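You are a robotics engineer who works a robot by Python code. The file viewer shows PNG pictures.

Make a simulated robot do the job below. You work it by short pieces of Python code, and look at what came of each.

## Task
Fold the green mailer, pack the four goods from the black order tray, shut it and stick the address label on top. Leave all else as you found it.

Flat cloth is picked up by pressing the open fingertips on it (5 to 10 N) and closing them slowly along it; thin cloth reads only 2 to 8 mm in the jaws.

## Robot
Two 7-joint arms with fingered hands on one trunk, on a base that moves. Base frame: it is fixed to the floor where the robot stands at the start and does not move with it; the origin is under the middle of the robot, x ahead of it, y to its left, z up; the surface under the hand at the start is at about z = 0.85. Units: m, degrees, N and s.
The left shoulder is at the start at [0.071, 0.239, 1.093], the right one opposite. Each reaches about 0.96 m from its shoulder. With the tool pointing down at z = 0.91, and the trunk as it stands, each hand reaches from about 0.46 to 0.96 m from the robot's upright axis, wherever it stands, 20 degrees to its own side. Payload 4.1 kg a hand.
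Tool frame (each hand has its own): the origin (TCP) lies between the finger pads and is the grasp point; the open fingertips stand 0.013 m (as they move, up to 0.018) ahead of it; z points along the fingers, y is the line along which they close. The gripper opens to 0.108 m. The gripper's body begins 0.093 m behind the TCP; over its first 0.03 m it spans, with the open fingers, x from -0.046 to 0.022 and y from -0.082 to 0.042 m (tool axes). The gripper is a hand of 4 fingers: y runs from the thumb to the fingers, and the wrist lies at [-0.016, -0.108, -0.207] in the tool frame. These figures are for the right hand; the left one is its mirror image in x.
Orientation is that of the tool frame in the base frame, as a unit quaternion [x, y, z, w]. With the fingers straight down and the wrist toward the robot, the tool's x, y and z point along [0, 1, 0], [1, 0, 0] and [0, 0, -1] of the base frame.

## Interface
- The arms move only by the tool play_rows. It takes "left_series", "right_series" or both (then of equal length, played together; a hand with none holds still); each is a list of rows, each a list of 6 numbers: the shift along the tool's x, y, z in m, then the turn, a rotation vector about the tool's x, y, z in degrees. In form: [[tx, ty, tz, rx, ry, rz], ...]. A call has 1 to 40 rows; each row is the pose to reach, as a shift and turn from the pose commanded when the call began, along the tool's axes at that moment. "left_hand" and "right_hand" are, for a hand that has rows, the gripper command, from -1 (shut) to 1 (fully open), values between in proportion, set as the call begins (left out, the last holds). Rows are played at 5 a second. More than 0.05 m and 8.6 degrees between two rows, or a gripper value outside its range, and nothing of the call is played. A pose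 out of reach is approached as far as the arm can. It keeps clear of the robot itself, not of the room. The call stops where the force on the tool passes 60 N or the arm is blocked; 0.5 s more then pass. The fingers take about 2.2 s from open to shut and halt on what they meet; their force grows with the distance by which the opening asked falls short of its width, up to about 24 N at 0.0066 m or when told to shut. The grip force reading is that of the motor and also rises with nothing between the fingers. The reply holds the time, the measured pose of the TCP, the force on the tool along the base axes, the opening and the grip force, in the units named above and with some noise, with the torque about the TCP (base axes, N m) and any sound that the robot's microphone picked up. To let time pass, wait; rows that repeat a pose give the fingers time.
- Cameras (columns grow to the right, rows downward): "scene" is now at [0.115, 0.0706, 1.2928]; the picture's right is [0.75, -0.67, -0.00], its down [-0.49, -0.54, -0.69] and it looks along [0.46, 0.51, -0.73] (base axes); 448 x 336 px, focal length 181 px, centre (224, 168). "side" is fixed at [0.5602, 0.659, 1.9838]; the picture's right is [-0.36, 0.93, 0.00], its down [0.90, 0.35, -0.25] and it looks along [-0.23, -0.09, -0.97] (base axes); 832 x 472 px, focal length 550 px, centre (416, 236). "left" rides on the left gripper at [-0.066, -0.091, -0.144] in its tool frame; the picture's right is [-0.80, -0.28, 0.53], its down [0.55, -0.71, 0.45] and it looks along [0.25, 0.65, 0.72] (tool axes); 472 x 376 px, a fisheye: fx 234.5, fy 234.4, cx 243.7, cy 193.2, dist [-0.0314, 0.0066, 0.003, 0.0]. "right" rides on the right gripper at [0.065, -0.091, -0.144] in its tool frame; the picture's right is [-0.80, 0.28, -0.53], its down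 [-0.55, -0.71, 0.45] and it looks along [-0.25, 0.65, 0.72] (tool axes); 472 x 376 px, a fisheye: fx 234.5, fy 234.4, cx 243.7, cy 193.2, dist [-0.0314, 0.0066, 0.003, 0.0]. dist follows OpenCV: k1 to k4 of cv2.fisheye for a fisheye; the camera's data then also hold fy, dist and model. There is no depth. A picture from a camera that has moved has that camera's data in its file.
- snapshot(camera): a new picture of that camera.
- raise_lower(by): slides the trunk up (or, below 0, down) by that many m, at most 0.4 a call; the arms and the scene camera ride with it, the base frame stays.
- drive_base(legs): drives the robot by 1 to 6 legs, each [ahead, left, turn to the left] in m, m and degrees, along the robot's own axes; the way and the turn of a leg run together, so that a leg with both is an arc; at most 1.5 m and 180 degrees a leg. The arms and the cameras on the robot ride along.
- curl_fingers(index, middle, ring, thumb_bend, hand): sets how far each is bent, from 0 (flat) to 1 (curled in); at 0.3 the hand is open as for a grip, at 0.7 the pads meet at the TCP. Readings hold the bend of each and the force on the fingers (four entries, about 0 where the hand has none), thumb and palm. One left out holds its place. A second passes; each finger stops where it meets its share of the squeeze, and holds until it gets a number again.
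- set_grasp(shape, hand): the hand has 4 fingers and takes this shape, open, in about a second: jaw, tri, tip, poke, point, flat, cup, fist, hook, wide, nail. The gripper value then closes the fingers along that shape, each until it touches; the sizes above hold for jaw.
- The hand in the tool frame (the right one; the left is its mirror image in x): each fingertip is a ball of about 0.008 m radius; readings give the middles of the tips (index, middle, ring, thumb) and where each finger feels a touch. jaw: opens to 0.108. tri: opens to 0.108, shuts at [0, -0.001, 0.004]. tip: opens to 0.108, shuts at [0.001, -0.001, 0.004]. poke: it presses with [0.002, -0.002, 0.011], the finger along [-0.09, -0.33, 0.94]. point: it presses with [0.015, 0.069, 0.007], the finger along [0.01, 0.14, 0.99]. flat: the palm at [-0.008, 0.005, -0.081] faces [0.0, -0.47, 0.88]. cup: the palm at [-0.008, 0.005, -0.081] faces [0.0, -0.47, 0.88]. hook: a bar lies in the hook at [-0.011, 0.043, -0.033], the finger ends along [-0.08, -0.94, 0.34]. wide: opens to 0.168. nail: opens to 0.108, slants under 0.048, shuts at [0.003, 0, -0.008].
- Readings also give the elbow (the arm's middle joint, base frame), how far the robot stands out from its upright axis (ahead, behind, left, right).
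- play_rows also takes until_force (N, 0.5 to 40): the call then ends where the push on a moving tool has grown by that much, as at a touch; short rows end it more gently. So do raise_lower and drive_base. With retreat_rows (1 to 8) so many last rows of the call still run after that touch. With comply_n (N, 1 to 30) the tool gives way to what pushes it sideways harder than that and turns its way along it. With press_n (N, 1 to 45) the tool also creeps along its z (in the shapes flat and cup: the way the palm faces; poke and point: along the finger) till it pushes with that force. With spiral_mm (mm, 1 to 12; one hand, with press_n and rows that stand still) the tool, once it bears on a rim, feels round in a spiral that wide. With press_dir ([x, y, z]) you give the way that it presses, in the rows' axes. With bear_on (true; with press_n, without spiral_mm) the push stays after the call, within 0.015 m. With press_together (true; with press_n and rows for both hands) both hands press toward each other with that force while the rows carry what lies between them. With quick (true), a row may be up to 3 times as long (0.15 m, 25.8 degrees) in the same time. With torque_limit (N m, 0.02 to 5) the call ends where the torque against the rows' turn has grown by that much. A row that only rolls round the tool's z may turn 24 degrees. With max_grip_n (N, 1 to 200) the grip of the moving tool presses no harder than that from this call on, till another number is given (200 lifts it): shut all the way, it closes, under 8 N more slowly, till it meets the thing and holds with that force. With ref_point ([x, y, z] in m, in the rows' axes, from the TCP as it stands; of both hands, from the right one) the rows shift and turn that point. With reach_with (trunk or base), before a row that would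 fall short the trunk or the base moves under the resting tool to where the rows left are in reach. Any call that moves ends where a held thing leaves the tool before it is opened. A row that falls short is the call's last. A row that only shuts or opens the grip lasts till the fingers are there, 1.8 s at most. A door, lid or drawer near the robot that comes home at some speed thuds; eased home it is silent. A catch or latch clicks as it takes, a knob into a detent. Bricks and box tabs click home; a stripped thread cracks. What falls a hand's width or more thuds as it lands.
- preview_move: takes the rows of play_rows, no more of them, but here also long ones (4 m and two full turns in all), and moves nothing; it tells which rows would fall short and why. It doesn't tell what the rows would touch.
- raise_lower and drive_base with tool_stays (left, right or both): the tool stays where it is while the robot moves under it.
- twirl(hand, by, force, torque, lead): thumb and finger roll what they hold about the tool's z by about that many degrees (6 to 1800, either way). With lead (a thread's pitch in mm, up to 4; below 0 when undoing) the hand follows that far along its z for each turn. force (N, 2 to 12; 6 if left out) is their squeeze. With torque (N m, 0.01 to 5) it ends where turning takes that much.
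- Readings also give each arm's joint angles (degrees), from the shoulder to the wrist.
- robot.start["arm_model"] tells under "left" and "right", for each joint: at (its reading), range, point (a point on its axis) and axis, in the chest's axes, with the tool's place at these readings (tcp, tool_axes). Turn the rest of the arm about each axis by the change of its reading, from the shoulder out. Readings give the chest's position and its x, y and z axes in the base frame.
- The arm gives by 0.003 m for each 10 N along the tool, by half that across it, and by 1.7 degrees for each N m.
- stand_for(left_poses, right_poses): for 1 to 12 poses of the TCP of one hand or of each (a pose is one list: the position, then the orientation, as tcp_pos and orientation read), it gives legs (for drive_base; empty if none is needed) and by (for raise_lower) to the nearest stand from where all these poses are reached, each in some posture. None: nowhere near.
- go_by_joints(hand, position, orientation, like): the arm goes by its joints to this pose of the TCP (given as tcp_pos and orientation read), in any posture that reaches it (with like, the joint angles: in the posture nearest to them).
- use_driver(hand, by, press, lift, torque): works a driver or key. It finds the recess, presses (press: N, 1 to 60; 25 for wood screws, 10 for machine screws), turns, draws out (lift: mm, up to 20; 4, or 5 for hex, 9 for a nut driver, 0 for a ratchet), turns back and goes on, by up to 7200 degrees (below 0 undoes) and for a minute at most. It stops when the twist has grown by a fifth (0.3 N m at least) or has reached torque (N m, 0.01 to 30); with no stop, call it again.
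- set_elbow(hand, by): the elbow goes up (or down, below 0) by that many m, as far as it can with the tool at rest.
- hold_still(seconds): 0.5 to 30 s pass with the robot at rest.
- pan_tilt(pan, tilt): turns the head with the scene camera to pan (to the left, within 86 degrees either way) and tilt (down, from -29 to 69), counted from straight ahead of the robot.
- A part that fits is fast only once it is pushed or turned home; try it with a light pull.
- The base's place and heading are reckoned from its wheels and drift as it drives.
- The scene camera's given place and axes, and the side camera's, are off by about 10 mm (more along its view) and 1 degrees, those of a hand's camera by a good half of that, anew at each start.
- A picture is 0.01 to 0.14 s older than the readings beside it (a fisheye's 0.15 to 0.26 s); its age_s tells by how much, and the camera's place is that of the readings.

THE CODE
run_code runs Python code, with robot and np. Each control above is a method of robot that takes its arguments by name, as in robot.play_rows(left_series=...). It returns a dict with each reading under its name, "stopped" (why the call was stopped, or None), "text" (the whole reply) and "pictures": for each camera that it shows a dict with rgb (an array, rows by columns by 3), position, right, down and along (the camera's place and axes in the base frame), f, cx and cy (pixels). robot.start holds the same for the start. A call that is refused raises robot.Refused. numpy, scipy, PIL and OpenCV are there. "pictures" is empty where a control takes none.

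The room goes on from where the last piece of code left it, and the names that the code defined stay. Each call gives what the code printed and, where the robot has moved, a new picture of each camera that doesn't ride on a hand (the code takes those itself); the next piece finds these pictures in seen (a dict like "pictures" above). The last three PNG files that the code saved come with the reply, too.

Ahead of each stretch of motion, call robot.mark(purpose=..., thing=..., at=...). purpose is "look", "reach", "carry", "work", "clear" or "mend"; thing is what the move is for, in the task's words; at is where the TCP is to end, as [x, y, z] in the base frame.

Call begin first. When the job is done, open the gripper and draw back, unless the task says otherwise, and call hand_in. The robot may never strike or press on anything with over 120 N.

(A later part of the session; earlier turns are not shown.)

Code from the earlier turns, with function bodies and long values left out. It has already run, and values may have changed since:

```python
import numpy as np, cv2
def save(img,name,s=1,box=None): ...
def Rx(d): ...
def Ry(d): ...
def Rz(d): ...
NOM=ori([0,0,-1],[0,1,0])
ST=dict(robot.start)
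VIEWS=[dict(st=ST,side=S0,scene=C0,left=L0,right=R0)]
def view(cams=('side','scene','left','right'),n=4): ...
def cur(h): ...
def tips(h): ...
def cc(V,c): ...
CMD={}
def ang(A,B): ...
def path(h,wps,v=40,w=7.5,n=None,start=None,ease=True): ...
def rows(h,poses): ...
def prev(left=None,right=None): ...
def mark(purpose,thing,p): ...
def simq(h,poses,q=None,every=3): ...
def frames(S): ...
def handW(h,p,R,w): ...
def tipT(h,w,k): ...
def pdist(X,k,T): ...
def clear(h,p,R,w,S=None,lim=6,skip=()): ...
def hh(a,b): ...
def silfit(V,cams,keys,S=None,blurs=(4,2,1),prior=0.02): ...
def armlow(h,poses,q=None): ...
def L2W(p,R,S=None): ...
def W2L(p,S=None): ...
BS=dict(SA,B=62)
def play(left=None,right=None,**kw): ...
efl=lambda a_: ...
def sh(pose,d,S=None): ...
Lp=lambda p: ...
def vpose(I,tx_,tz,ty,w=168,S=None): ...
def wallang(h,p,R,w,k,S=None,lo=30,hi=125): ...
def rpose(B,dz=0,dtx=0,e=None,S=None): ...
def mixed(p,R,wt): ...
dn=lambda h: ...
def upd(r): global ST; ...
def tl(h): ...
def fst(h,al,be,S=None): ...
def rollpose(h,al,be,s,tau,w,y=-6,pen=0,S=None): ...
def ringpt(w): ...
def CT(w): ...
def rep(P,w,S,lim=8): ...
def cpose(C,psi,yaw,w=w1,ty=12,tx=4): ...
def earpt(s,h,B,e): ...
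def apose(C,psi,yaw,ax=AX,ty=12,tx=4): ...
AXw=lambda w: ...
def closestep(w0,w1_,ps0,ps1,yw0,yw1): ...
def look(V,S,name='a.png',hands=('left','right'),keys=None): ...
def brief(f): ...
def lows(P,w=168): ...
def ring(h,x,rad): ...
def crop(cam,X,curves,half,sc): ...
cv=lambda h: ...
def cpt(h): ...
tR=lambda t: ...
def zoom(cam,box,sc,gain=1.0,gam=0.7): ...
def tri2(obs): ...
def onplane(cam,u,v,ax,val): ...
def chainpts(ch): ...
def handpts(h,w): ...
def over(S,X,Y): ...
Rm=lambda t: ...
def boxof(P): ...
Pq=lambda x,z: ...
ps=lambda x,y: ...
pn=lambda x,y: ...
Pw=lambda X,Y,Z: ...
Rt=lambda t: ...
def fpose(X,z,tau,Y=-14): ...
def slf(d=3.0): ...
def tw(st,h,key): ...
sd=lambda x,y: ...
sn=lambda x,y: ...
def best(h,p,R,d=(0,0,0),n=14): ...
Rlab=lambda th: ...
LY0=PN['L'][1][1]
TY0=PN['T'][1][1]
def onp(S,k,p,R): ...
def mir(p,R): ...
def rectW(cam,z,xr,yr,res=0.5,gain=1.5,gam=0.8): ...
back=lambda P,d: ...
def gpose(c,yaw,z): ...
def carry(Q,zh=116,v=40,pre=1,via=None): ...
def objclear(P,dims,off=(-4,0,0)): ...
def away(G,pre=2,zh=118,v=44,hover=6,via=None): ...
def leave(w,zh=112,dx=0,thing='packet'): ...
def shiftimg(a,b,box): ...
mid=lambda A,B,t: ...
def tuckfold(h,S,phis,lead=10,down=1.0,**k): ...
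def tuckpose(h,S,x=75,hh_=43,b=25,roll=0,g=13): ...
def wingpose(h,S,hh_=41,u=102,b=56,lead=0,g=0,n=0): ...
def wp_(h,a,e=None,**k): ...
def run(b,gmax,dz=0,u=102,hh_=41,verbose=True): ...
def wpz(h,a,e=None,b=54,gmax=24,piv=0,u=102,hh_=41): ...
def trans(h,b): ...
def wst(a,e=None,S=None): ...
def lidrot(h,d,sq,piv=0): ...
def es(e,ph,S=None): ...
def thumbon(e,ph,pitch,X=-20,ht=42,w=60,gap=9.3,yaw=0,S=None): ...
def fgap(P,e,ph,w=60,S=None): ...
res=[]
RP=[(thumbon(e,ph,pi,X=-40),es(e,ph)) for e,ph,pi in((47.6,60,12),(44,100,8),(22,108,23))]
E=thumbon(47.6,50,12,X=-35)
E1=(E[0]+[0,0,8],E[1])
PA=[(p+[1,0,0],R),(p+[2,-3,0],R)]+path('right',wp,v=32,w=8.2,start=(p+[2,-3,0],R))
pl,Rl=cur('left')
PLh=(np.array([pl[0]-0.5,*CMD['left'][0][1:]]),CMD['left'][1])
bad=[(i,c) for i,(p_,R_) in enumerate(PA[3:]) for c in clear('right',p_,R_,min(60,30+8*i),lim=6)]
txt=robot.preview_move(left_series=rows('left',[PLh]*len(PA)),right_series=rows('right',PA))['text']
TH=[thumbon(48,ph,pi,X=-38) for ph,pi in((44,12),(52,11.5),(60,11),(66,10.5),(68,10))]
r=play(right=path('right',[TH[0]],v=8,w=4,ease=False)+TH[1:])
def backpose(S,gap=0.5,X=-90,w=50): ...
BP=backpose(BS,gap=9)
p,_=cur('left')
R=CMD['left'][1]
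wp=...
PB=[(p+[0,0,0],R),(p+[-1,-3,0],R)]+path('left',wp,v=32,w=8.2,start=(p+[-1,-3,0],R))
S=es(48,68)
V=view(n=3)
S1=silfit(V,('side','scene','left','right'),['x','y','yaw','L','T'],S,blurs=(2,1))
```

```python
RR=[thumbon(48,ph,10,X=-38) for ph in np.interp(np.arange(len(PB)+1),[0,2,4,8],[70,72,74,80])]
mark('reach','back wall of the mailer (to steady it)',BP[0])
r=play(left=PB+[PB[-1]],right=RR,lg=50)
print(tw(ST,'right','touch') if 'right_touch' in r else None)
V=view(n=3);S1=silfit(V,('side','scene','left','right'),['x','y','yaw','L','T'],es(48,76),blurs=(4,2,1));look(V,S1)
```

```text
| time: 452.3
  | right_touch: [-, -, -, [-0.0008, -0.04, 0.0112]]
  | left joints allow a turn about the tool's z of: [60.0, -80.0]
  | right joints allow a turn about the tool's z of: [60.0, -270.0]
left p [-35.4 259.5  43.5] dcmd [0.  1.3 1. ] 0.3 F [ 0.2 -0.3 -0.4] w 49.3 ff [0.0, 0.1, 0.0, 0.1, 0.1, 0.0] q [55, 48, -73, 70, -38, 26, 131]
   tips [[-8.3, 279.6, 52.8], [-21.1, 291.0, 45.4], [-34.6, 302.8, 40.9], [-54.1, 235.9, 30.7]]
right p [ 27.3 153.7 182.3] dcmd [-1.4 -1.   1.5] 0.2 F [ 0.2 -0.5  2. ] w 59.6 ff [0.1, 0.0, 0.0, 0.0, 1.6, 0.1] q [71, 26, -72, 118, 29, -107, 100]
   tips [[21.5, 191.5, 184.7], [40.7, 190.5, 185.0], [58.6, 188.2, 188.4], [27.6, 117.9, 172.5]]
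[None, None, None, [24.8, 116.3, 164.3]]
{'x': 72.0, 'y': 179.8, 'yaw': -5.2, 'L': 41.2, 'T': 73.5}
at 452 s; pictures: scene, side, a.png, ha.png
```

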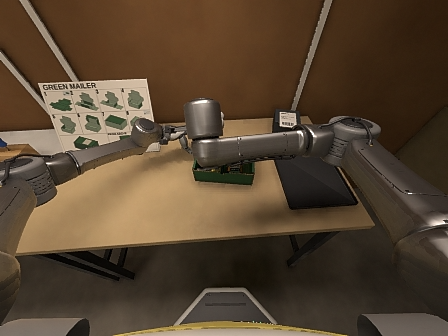

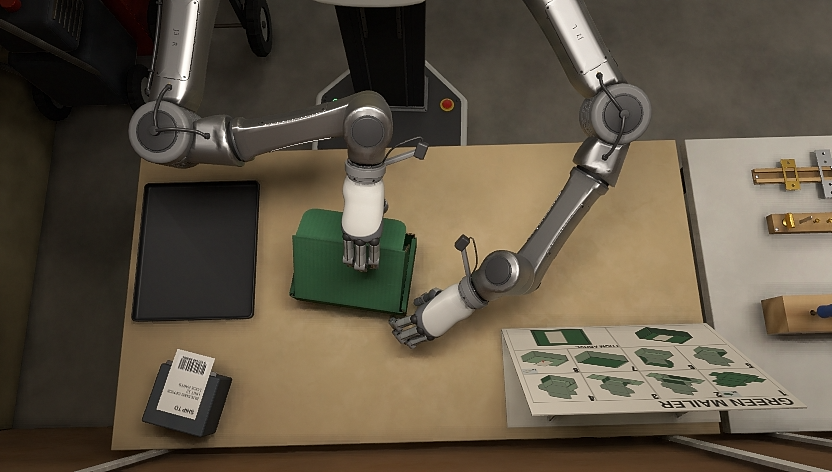

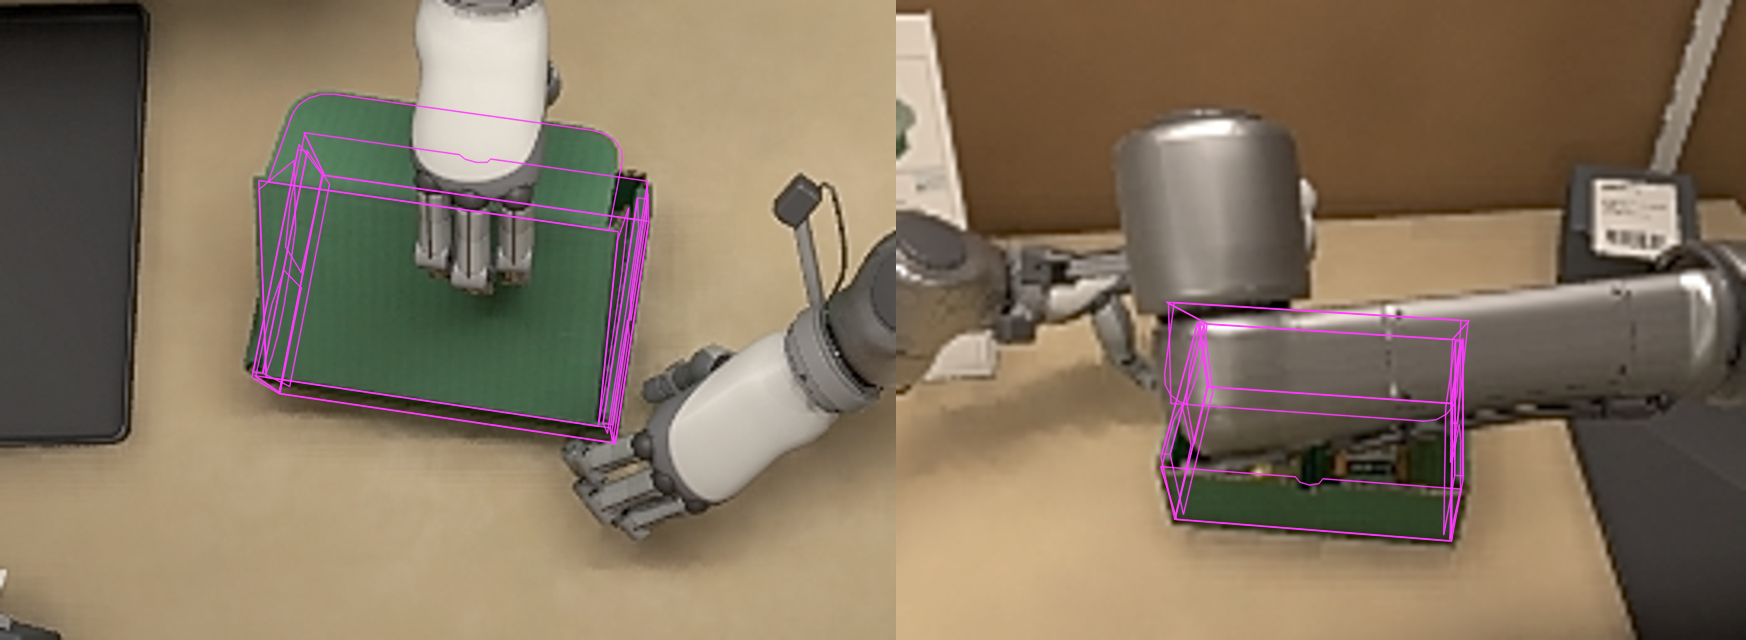

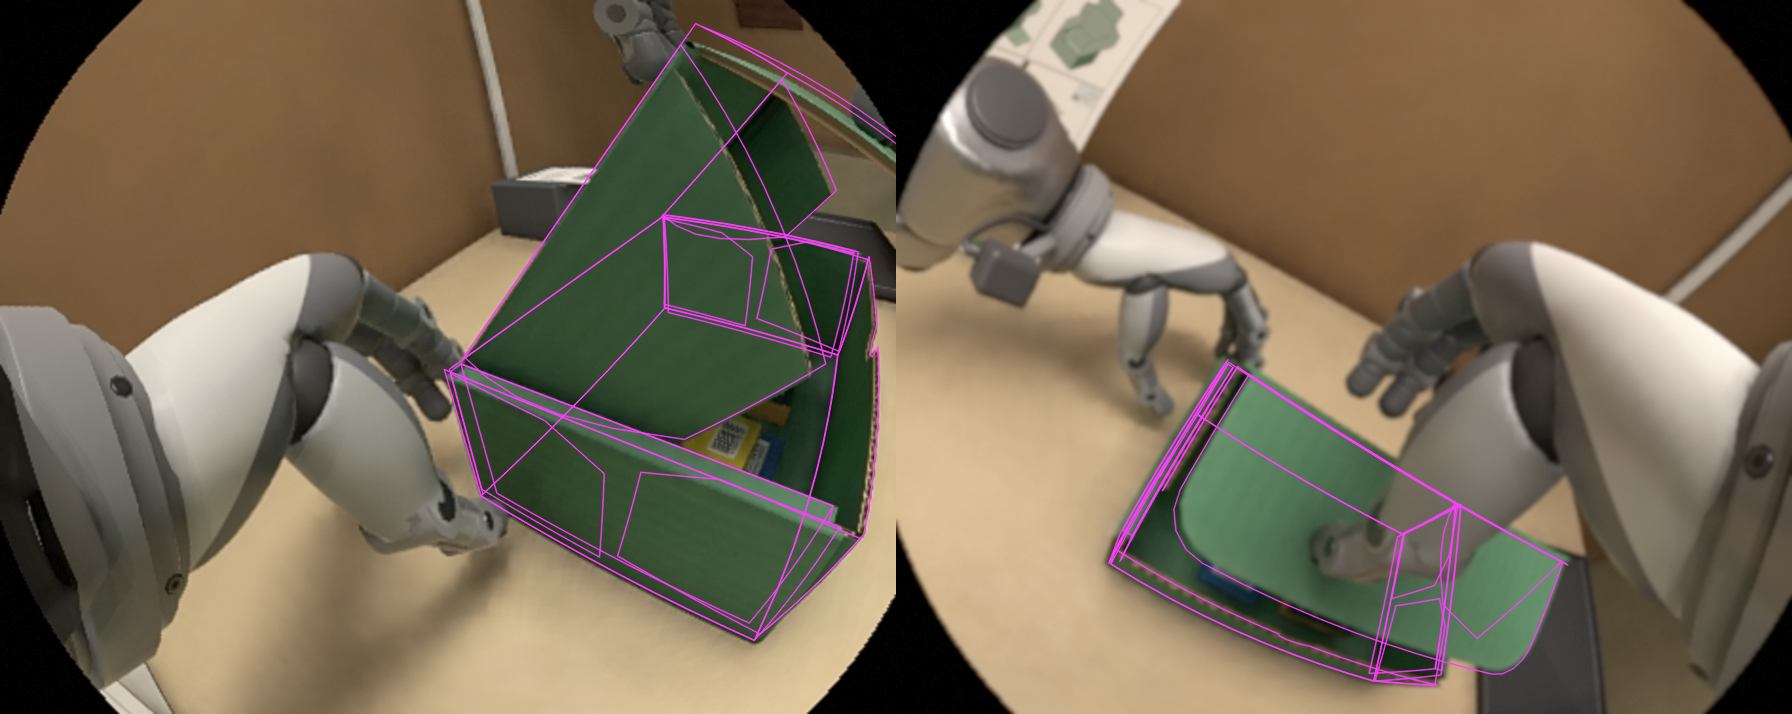

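```python
BS.update(x=72.3,y=179.3,yaw=-5.2)
cl=cc(V,'left')
save(zoom(cl,(330,0,472,120),9,1.5,0.8),'z.png')
save(zoom(cl,(340,150,472,345),6,1.7,0.8),'z2.png')
print(W2L(np.array(tw(ST,'right','touch')[3]),BS).round(1),W2L(tips('right')[3],BS).round(1),W2L(tips('left')[0],BS).round(1))
```

```text
[-41.6 -67.  164.3] [-38.9 -65.2 172.5] [-89.3  92.6  52.8]
at 452 s; pictures: z.png, z2.png
```

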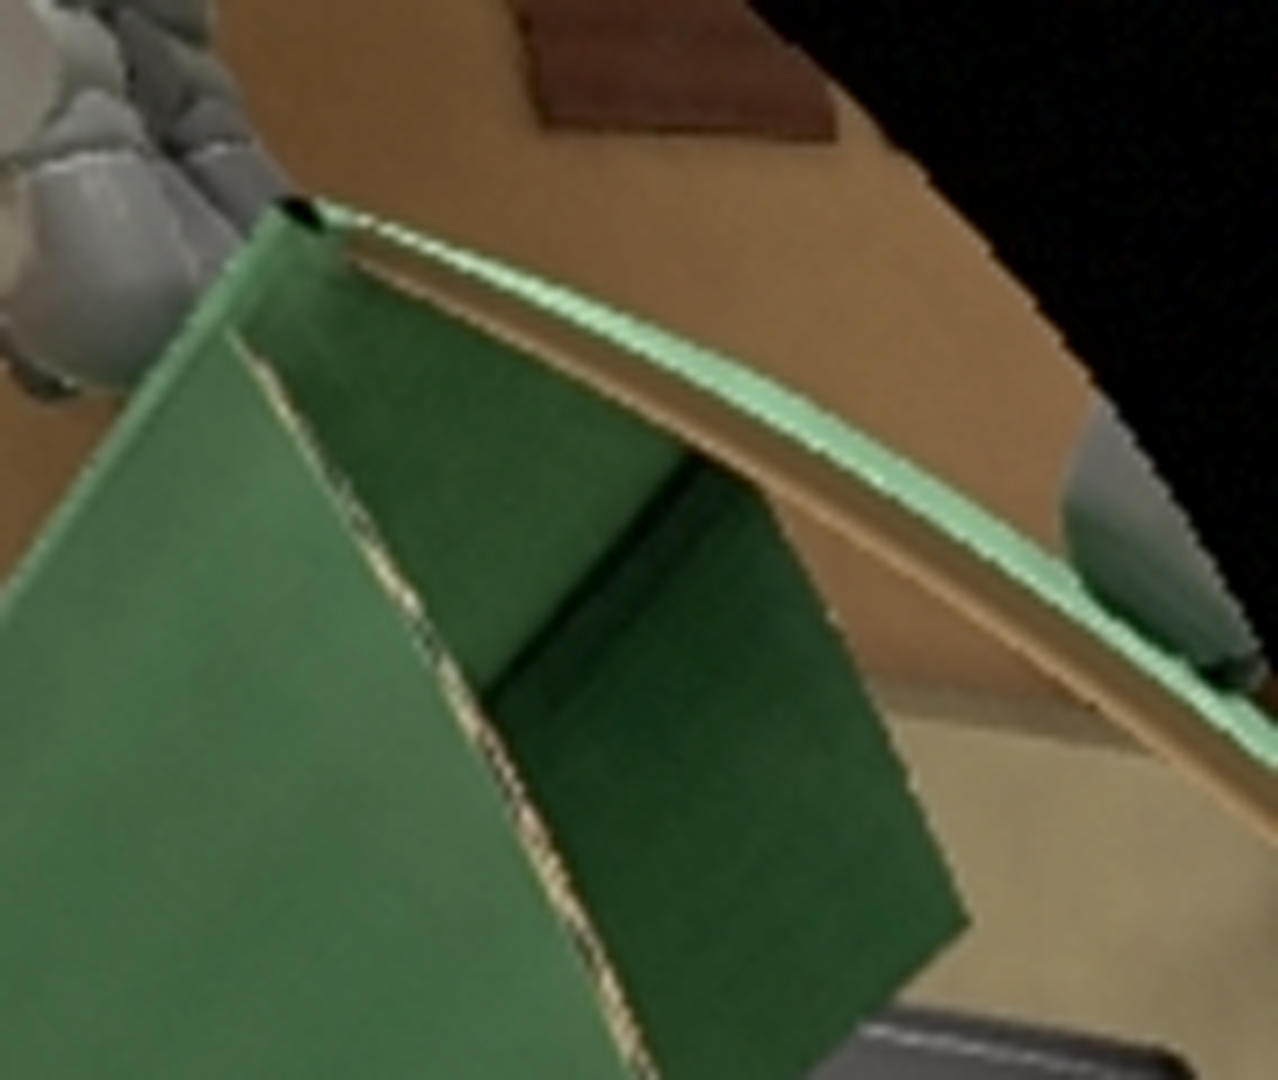

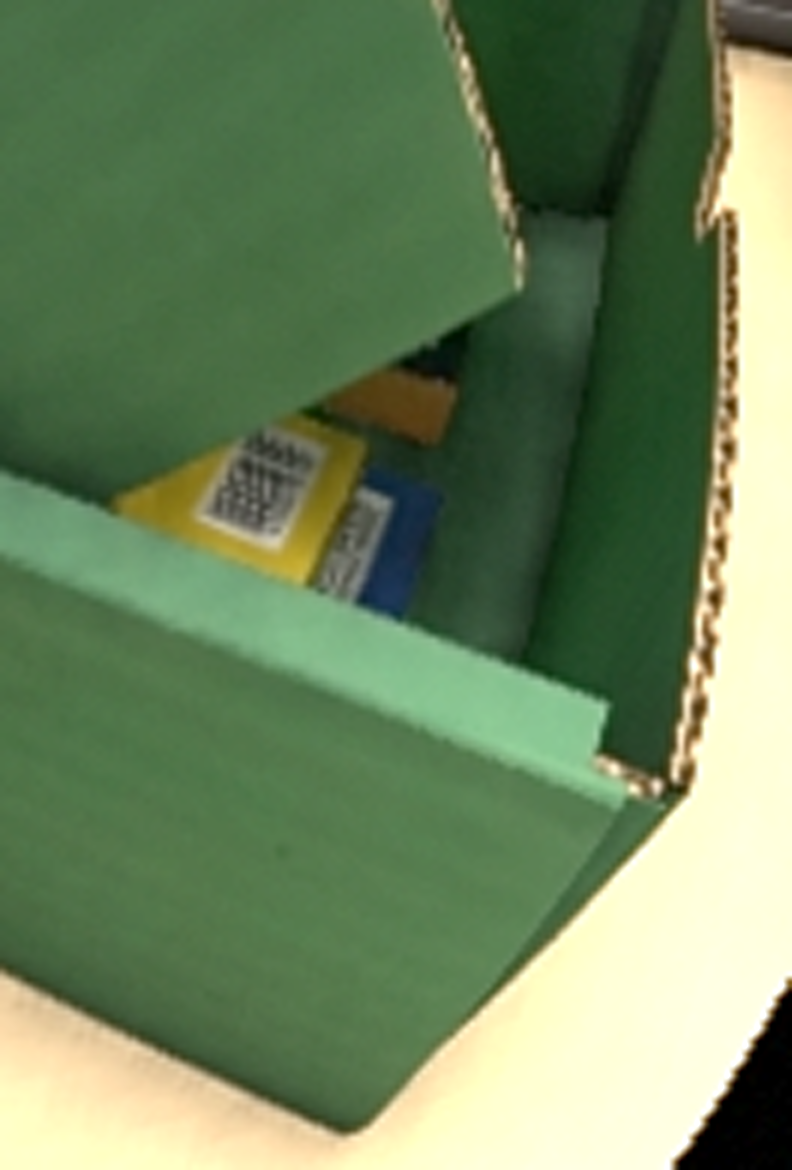

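```python
a=lambda x,y,X:onplane(cl,330+x/9,y/9,0,X);b=lambda x,y,X:onplane(cl,340+x/6,150+y/6,0,X)
print('lid corner',a(290,215,-102),'wing root',a(230,332,-103),'tuck edge',a(345,250,-97),a(800,485,-97),a(1270,815,-97))
print('wing corner',b(520,290,-103),'right wing corner',a(970,920,103))
print('front wall top',b(680,790,-109),'outer wall top front',b(622,806,-114),'bottom',b(350,1133,-114),'notch',b(730,212,-12))
print('hinge',onplane(cl,465/1.9,360/1.9,0,-103))
T=frames(es(48,76));print('model hinge',W2L(onp(es(48,76),'T',[-102,TY0,0],np.eye(3))[0],BS).round(1),'wing corner',W2L(onp(es(48,76),'wl',[-170,LY0+114,0],np.eye(3))[0],BS).round(1))
```

```text
lid corner [-102.   -21.7  181.1] wing root [-103.   -18.5  175.8] tuck edge [-97.  -22.6 179.9] [-97.  -42.2 170.3] [-97.  -63.4 159.9]
wing corner [-103.   -51.4  112.9] right wing corner [103.  -51.4 113.6]
front wall top [-109.   -81.5   76.7] outer wall top front [-114.   -75.8   78.1] bottom [-114.   -74.8    5.2] notch [-12.  -82.   76.3]
hinge [-103.    70.    79.7]
model hinge [-102.   -24.2  186. ] wing corner [-102.   -54.2  117.7]
at 452 s; pictures: none, as the robot has not moved
```

```python
Hh=np.array([74.0,74.3]);LL=144.0
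def lid2(e): c,s=np.cos(np.radians(e)),np.sin(np.radians(e));return np.array([-c,s]),np.array([s,c])   # along, outward normal (Y,z)
def thumb2(e,ph,pitch,X=-38,ht=44,gap=9.5,w=60,dy=0):
    u,_=lid2(e);t,nt=lid2(e-ph);c=Hh+LL*u+ht*t+gap*nt
    R=Rz(BS['yaw'])@Rx(pitch)@NOM;return L2W([X,c[0]+dy,c[1]],np.eye(3))[0]-R@tipT('right',w,'thb'),R
def fing2(P,e,w=60):
    u,n=lid2(e);c=W2L(P[0]+P[1]@tipT('right',w,'mid'),BS)[1:]-Hh;return round(c@u,1),round(c@n,1)
def pitchfor(e,ph,g=9.0,**k):
    ps=np.arange(-15,45,.25);return ps[np.argmin([abs(fing2(thumb2(e,ph,p,**k),e)[1]-g) for p in ps])]
print(thumb2(48,74,10,ht=42.5,gap=12)[0].round(1),CMD['right'][0].round(1))
for e,ph in((46,90),(43,99),(40,103),(36,105),(30,105),(22,105),(18,105)): p=pitchfor(e,ph);print(e,ph,p,fing2(thumb2(e,ph,p),e),thumb2(e,ph,p)[0].round(1),W2L(thumb2(e,ph,p)[0]+thumb2(e,ph,p)[1]@tipT('right',60,'thb'),BS).round(1))
st=[(48,78,9,11.5),(47.5,85,8,10.5),(46,92,6,10),(44,98,4.5,9.5),(41,102.5,4.5,9.3),(38,105,None,9.2),(35.5,105.5,None,9.2),(35,105.5,None,9.2)]
RR=[thumb2(e,ph,pitchfor(e,ph,gap=g) if p is None else p,gap=g,dy=min(1.5,0.4*i)) for i,(e,ph,p,g) in enumerate(st)]
LLp=[sh(CMD['left'],[0,-d,0]) for d in(3,6,7.5)]
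mark('work','tuck flap of the lid (guide it inside the front wall)',thumb2(22,105,pitchfor(22,105))[0])
r=play(left=LLp,right=RR+[RR[-1]])
V=view(n=3);cl=cc(V,'left')
save(np.hstack([zoom(cl,(222,60,472,360),3.2,1.5,0.8),zoom(cc(V,'right'),(60,150,340,376),4.25,1.5,0.8)[:960]]),'z.png')
for h in('left','right'):
    if h+'_touch' in r: print(h,[None if t is None else W2L(t,BS).round(1).tolist() for t in tw(ST,h,'touch')])
```

```text
[ 28.4 154.3 182.6] [ 27.3 153.8 181.7]
46 90 -0.75 (np.float64(99.0), np.float64(9.0)) [ 28.6 156.9 156.3] [-38.  -64.3 154.2]
43 99 3.25 (np.float64(92.9), np.float64(9.0)) [ 28.6 157.2 146.1] [-38.  -63.8 141.3]
40 103 6.25 (np.float64(89.8), np.float64(8.9)) [ 28.5 155.9 138.7] [-38.  -64.8 132. ]
36 105 10.25 (np.float64(88.2), np.float64(9.0)) [ 28.2 153.  130.6] [-38.  -67.1 121.3]
30 105 16.25 (np.float64(88.2), np.float64(9.0)) [ 27.8 147.7 119.4] [-38.  -71.3 106.3]
22 105 24.25 (np.float64(88.2), np.float64(9.0)) [ 27.3 142.5 103.7] [-38.  -74.3  85.7]
18 105 28.25 (np.float64(88.2), np.float64(9.0)) [ 27.1 140.7  95.6] [-38.  -74.7  75.4]
  | time: 454.3
  | left_touch: [[-0.0121, 0.029, 0.0038], -, -, -]
  | right_touch: [-, -, -, [-0.0049, -0.0332, 0.006]]
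  | left joints allow a turn about the tool's z of: [70.0, -80.0]
  | right joints allow a turn about the tool's z of: [60.0, -270.0]
left p [-35.1 252.5  40.8] dcmd [ 1.   0.4 -2.7] 0.1 F [ 0.2  1.4 -0.1] w 50.8 ff [1.2, 0.0, 0.1, 0.0, 0.1, 0.0] q [54, 49, -73, 72, -39, 25, 132]
   tips [[-8.7, 271.8, 50.3], [-20.8, 284.0, 42.7], [-34.3, 295.7, 38.2], [-53.7, 228.8, 28.0]]
right p [ 28.8 153.2 128. ] dcmd [ 0.5 -0.9 -0.5] 0.7 F [-0.2 -3.4  3.4] w 60.4 ff [0.3, 0.1, 0.0, 0.0, 4.2, 0.0] q [67, 25, -77, 115, 23, -104, 102]
   tips [[23.6, 191.0, 130.9], [42.7, 189.7, 131.3], [60.5, 187.2, 134.9], [29.0, 114.7, 117.8]]
left [[-88.8, 80.2, 50.8], None, None, None]
right [None, None, None, [-36.3, -61.4, 115.9]]
at 454 s; pictures: scene, side, z.png
```

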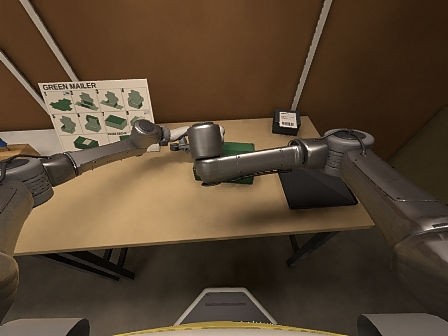

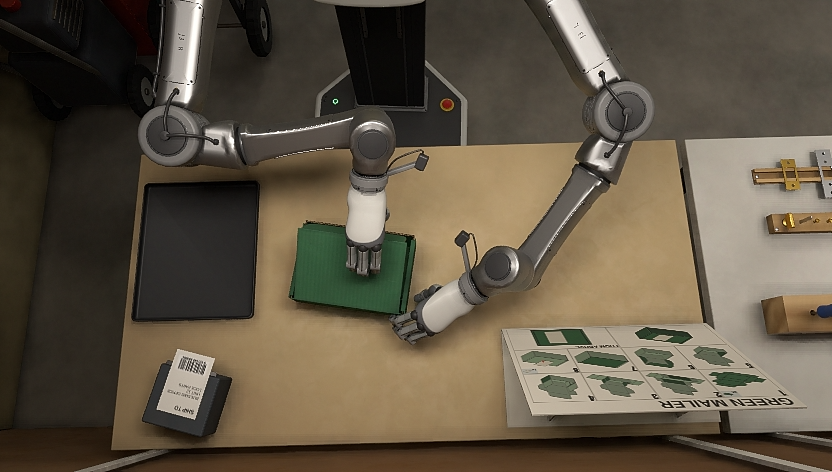

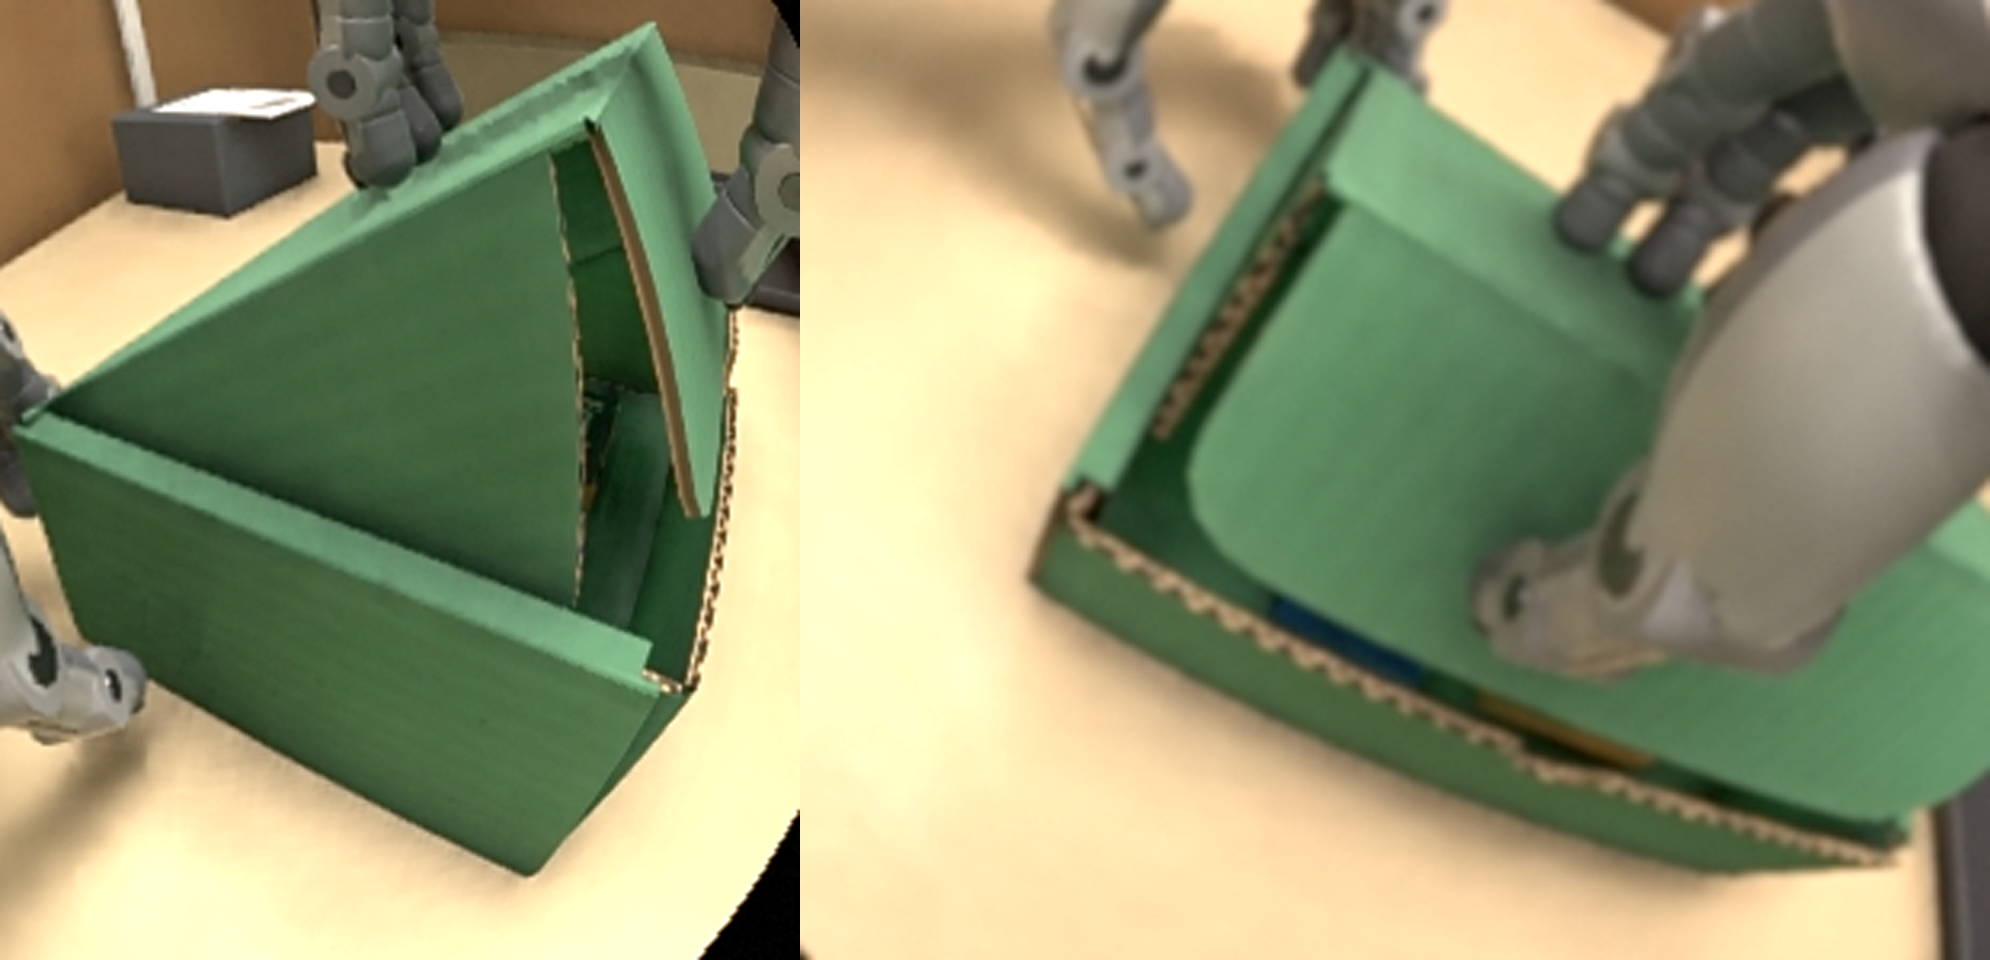

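```python
a=lambda x,y,X:onplane(cl,222+x/3.2,60+y/3.2,0,X)
tip=a(703,516,-84);tip2=a(721,400,-30);fw=a(685,685,-108);fw2=a(718,520,-60);hc=a(592,122,-102);hg=a(55,405,-103)
print('tip',tip,tip2,'front wall',fw,fw2,'lid corner',hc,'hinge',hg)
H2=Hh+[3,0]
print('r tip',np.linalg.norm(tip[1:]-H2).round(1),'r wall',np.linalg.norm(fw[1:]-H2).round(1),'e',np.degrees(np.arctan2(hc[2]-H2[1],H2[0]-hc[1])).round(1),'tuck dir',np.degrees(np.arctan2(tip[2]-hc[2],hc[1]-tip[1])).round(1))
```

```text
tip [-84.  -72.2  90.4] [-30.  -74.7  82.6] front wall [-108.   -78.1   77. ] [-60.  -79.1  72.9] lid corner [-102.   -45.2  153.2] hinge [-103.    67.5   81.2]
r tip 150.1 r wall 155.1 e 32.8 tuck dir -66.7
at 454 s; pictures: none, as the robot has not moved
```

```python
st=[(34.5,3),(33,4.2),(30.5,4.6),(27.5,4.6),(25,4.6),(24,4.6)]
RR=[thumb2(e,105.5,pitchfor(e,105.5,gap=9.2),gap=9.2,dy=dy) for e,dy in st]
r=play(right=RR,until_force=12)
V=view(('left','right'),3);cl=cc(V,'left')
save(np.hstack([zoom(cl,(222,60,472,360),3.2,1.5,0.8),zoom(cc(V,'right'),(60,150,340,376),4.25,1.5,0.8)[:960]]),'z.png')
for h in('left','right'):
    if h+'_touch' in r: print(h,[None if t is None else W2L(t,BS).round(1).tolist() for t in tw(ST,h,'touch')])
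```

```text
| time: 456.1
  | left_touch: [[-0.0116, 0.0282, 0.0036], -, -, -]
  | right_touch: [-, -, -, [-0.0039, -0.0312, 0.0061]]
  | right joints allow a turn about the tool's z of: [50.0, -230.0]
right p [ 28.1 148.  108.2] dcmd [ 0.2 -0.8  0.7] 0.4 F [ 0.2 -2.5  2.9] w 58.8 ff [0.2, 0.1, 0.1, 0.0, 3.5, 0.0] q [65, 24, -86, 115, 7, -105, 106]
   tips [[23.4, 184.9, 118.2], [41.3, 183.5, 118.8], [59.1, 180.5, 122.1], [29.2, 114.5, 91.3]]
left [[-89.8, 80.1, 51.1], None, None, None]
right [None, None, None, [-37.1, -61.7, 90.8]]
at 456 s; pictures: scene, side, z.png
```

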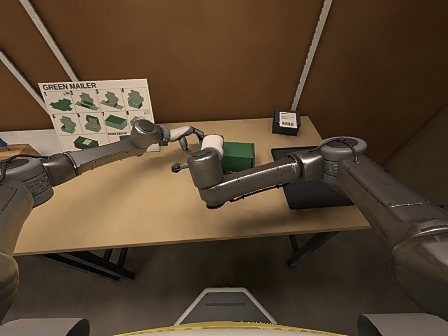

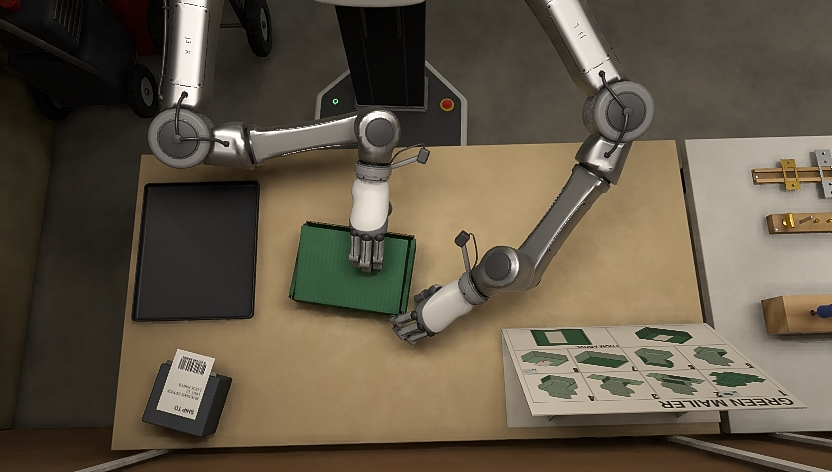

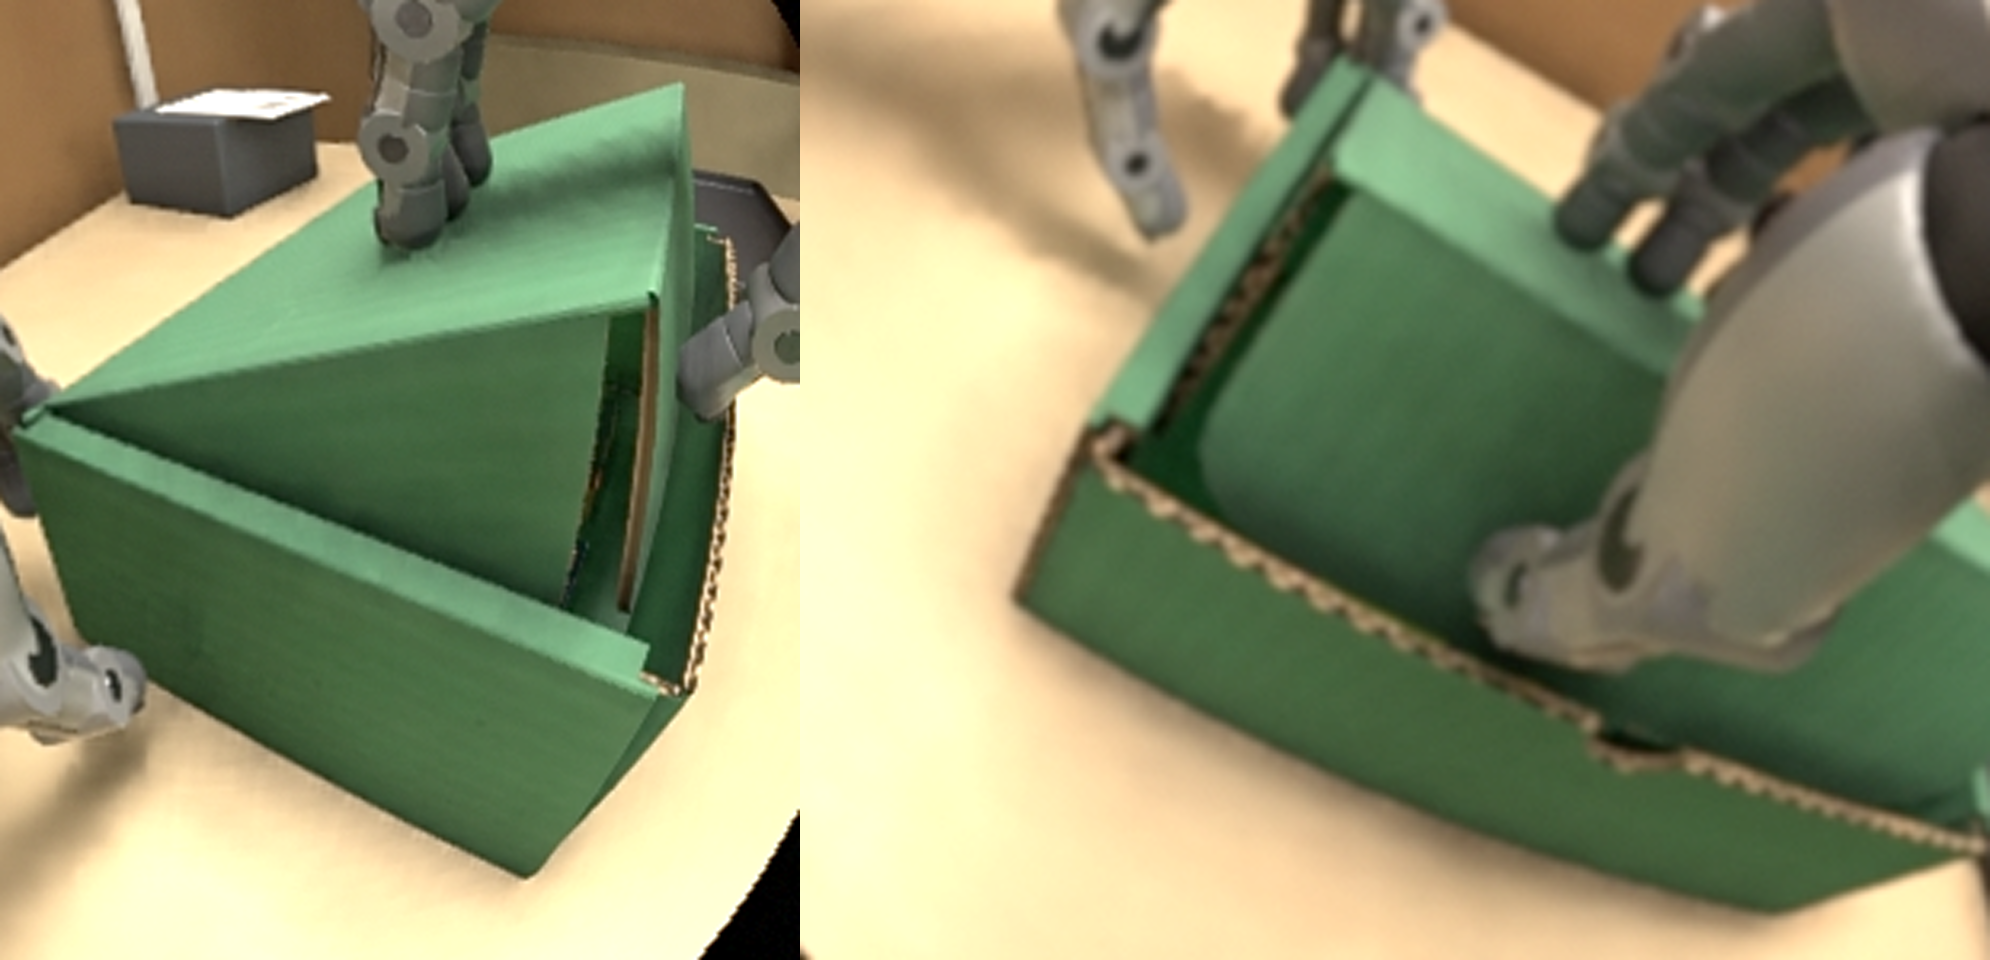

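```python
def finger2(e,u=89,X=-31.5,zt=91.5,g=8.7):
    uu,n=lid2(e);c=Hh+[3,0]+u*uu+g*n;p=np.degrees(np.arcsin((c[1]-zt+1)/76))
    R=Rz(BS['yaw'])@Rx(p)@NOM;return L2W([X,c[0],c[1]],np.eye(3))[0]-R@tipT('right',60,'mid'),R
print(finger2(24)[0].round(1),ang(finger2(24)[1],CMD['right'][1]),CMD['right'][0].round(1),W2L(tips('right')[1],BS).round(1))
es_=[22.5,20,17,14,11,8,5,3,1.5,0,-1.5,-3,-4]
RR=[finger2(e,X=W2L(tips('right')[1],BS)[0]) for e in es_]
txt=robot.preview_move(right_series=rows('right',RR))['text'];print(txt[:200])
if 'every row is in reach' in txt:
    mark('work','lid of the mailer (press it shut)',finger2(0)[0])
    r=play(right=RR,until_force=14)
    V=view(n=3);cl=cc(V,'left')
    save(np.hstack([zoom(cl,(222,60,472,360),3.2,1.5,0.8),zoom(cc(V,'right'),(60,150,340,376),4.25,1.5,0.8)[:960]]),'z.png')
    for h in('left','right'):
        if h+'_touch' in r: print(h,[None if t is None else W2L(t,BS).round(1).tolist() for t in tw(ST,h,'touch')])
```

```text
[ 27.6 145.6 108.2] 0.8356224164993219 [ 28.1 148.6 107.3] [-31.2   1.3 118.8]
every row is in reach
right fingertips at the last pose, as now bent (base frame): [[0.396, 0.512, 0.93], [0.401, 0.494, 0.93], [0.405, 0.476, 0.934], [0.327, 0.483, 0.945]]
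  | time: 459.1
  | right_touch: [[0.0114, 0.0395, 0.0127], [-0.0143, 0.0355, 0.0141], -, -]
  | right joints allow a turn about the tool's z of: [90.0, -240.0]
right p [ 26.9 136.5  94.6] dcmd [0.1 2.3 7. ] 1.0 F [ 1.3  1.6 11.7] w 59.5 ff [10.0, 1.1, 0.0, 0.0, 0.1, 0.0] q [64, 24, -68, 110, 41, -100, 96]
   tips [[22.2, 173.9, 84.2], [39.7, 171.5, 84.0], [58.4, 170.7, 87.9], [27.6, 98.9, 98.5]]
right [[-52.7, -9.9, 75.6], [-27.1, -14.1, 74.7], None, None]
at 459 s; pictures: scene, side, z.png
```

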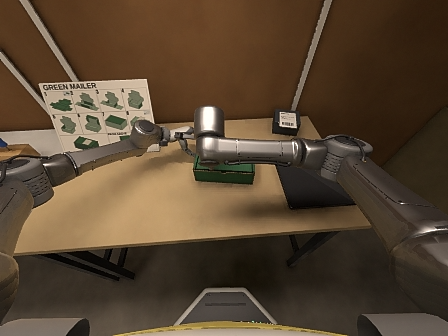

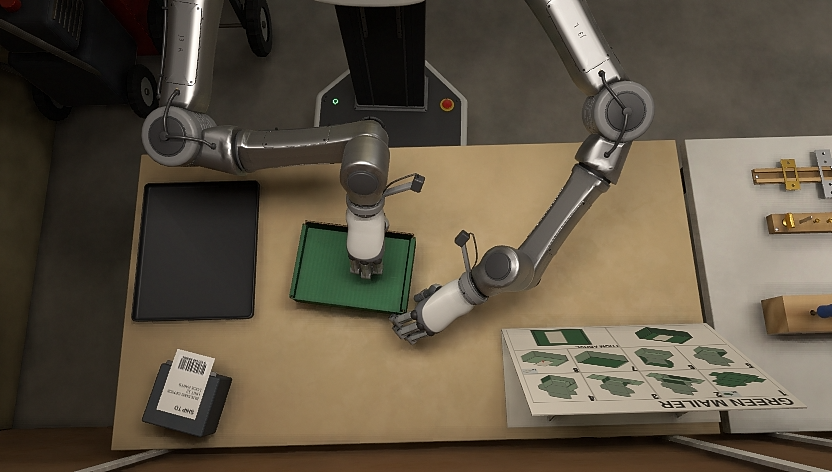

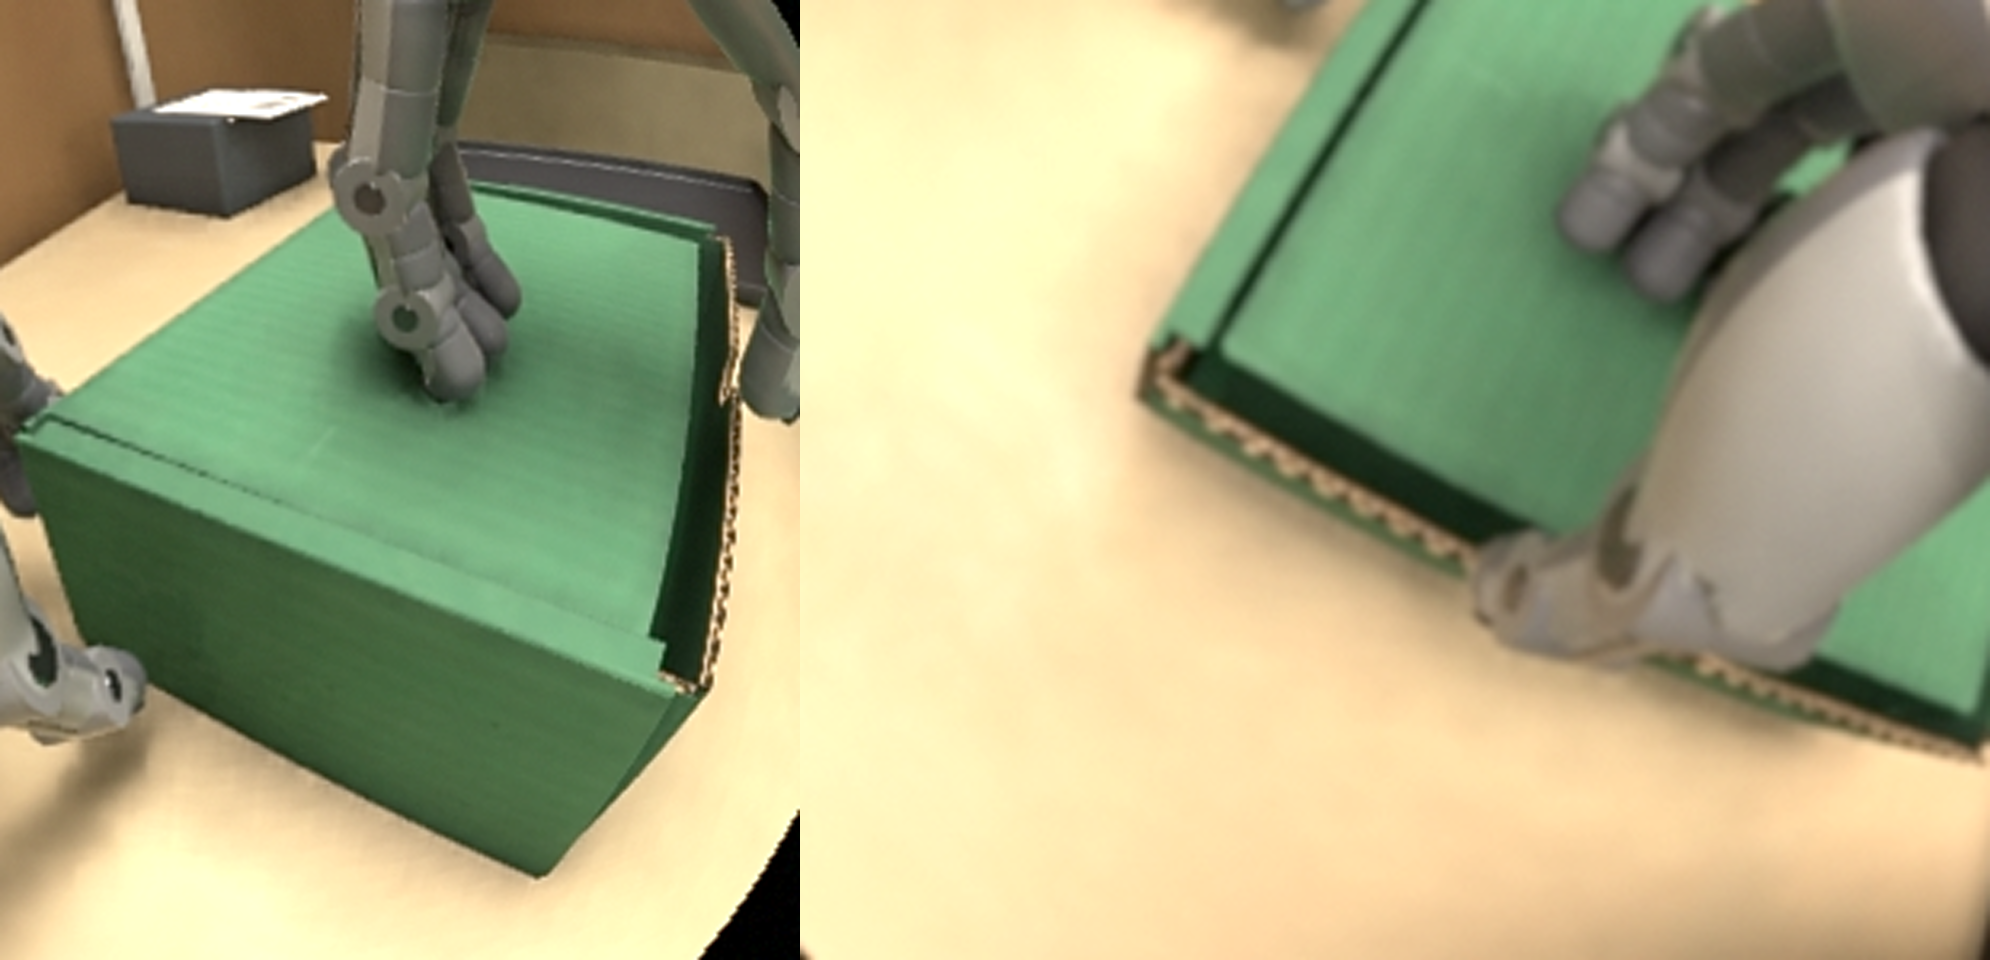

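```python
for i,v in list(enumerate(VIEWS))[-16:]: print(i,v['st']['time'],[c for c in v if c!='st'])
vs={round(v['st']['time']):v for v in VIEWS}
v=[v for v in VIEWS if abs(v['st']['time']-440.8)<0.5][0];v2=[v for v in VIEWS if abs(v['st']['time']-436.2)<0.5][0];v3=[v for v in VIEWS if abs(v['st']['time']-433.9)<0.5][0]
save(np.hstack([zoom(cc(v,'left'),(130,20,300,160),5.6,1.0,1.0),zoom(cc(v2,'left'),(140,15,310,155),5.6,1.0,1.0)]),'z.png')
save(np.hstack([zoom(cc(v2,'right'),(150,65,270,170),8,1.1,0.8),zoom(cc(V,'left'),(245,70,345,175),8,1.1,0.8)]),'z2.png')
```

```text
114 398.4 ['right', 'side', 'scene']
115 415.6 ['side', 'scene', 'left', 'right']
116 421.9 ['side', 'scene', 'left', 'right']
117 424.2 ['side', 'scene', 'left', 'right']
118 428.1 ['side', 'scene', 'left', 'right']
119 431.2 ['side', 'scene', 'left', 'right']
120 433.9 ['side', 'scene', 'left', 'right']
121 436.2 ['side', 'scene', 'left', 'right']
122 438.7 ['side', 'scene', 'left', 'right']
123 440.8 ['side', 'scene', 'left', 'right']
124 445.3 ['side', 'scene', 'left', 'right']
125 447.2 ['side', 'scene', 'left', 'right']
126 452.3 ['side', 'scene', 'left', 'right']
127 454.3 ['side', 'scene', 'left', 'right']
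128 456.1 ['left', 'right']
129 459.1 ['side', 'scene', 'left', 'right']
at 459 s; pictures: z.png, z2.png
```

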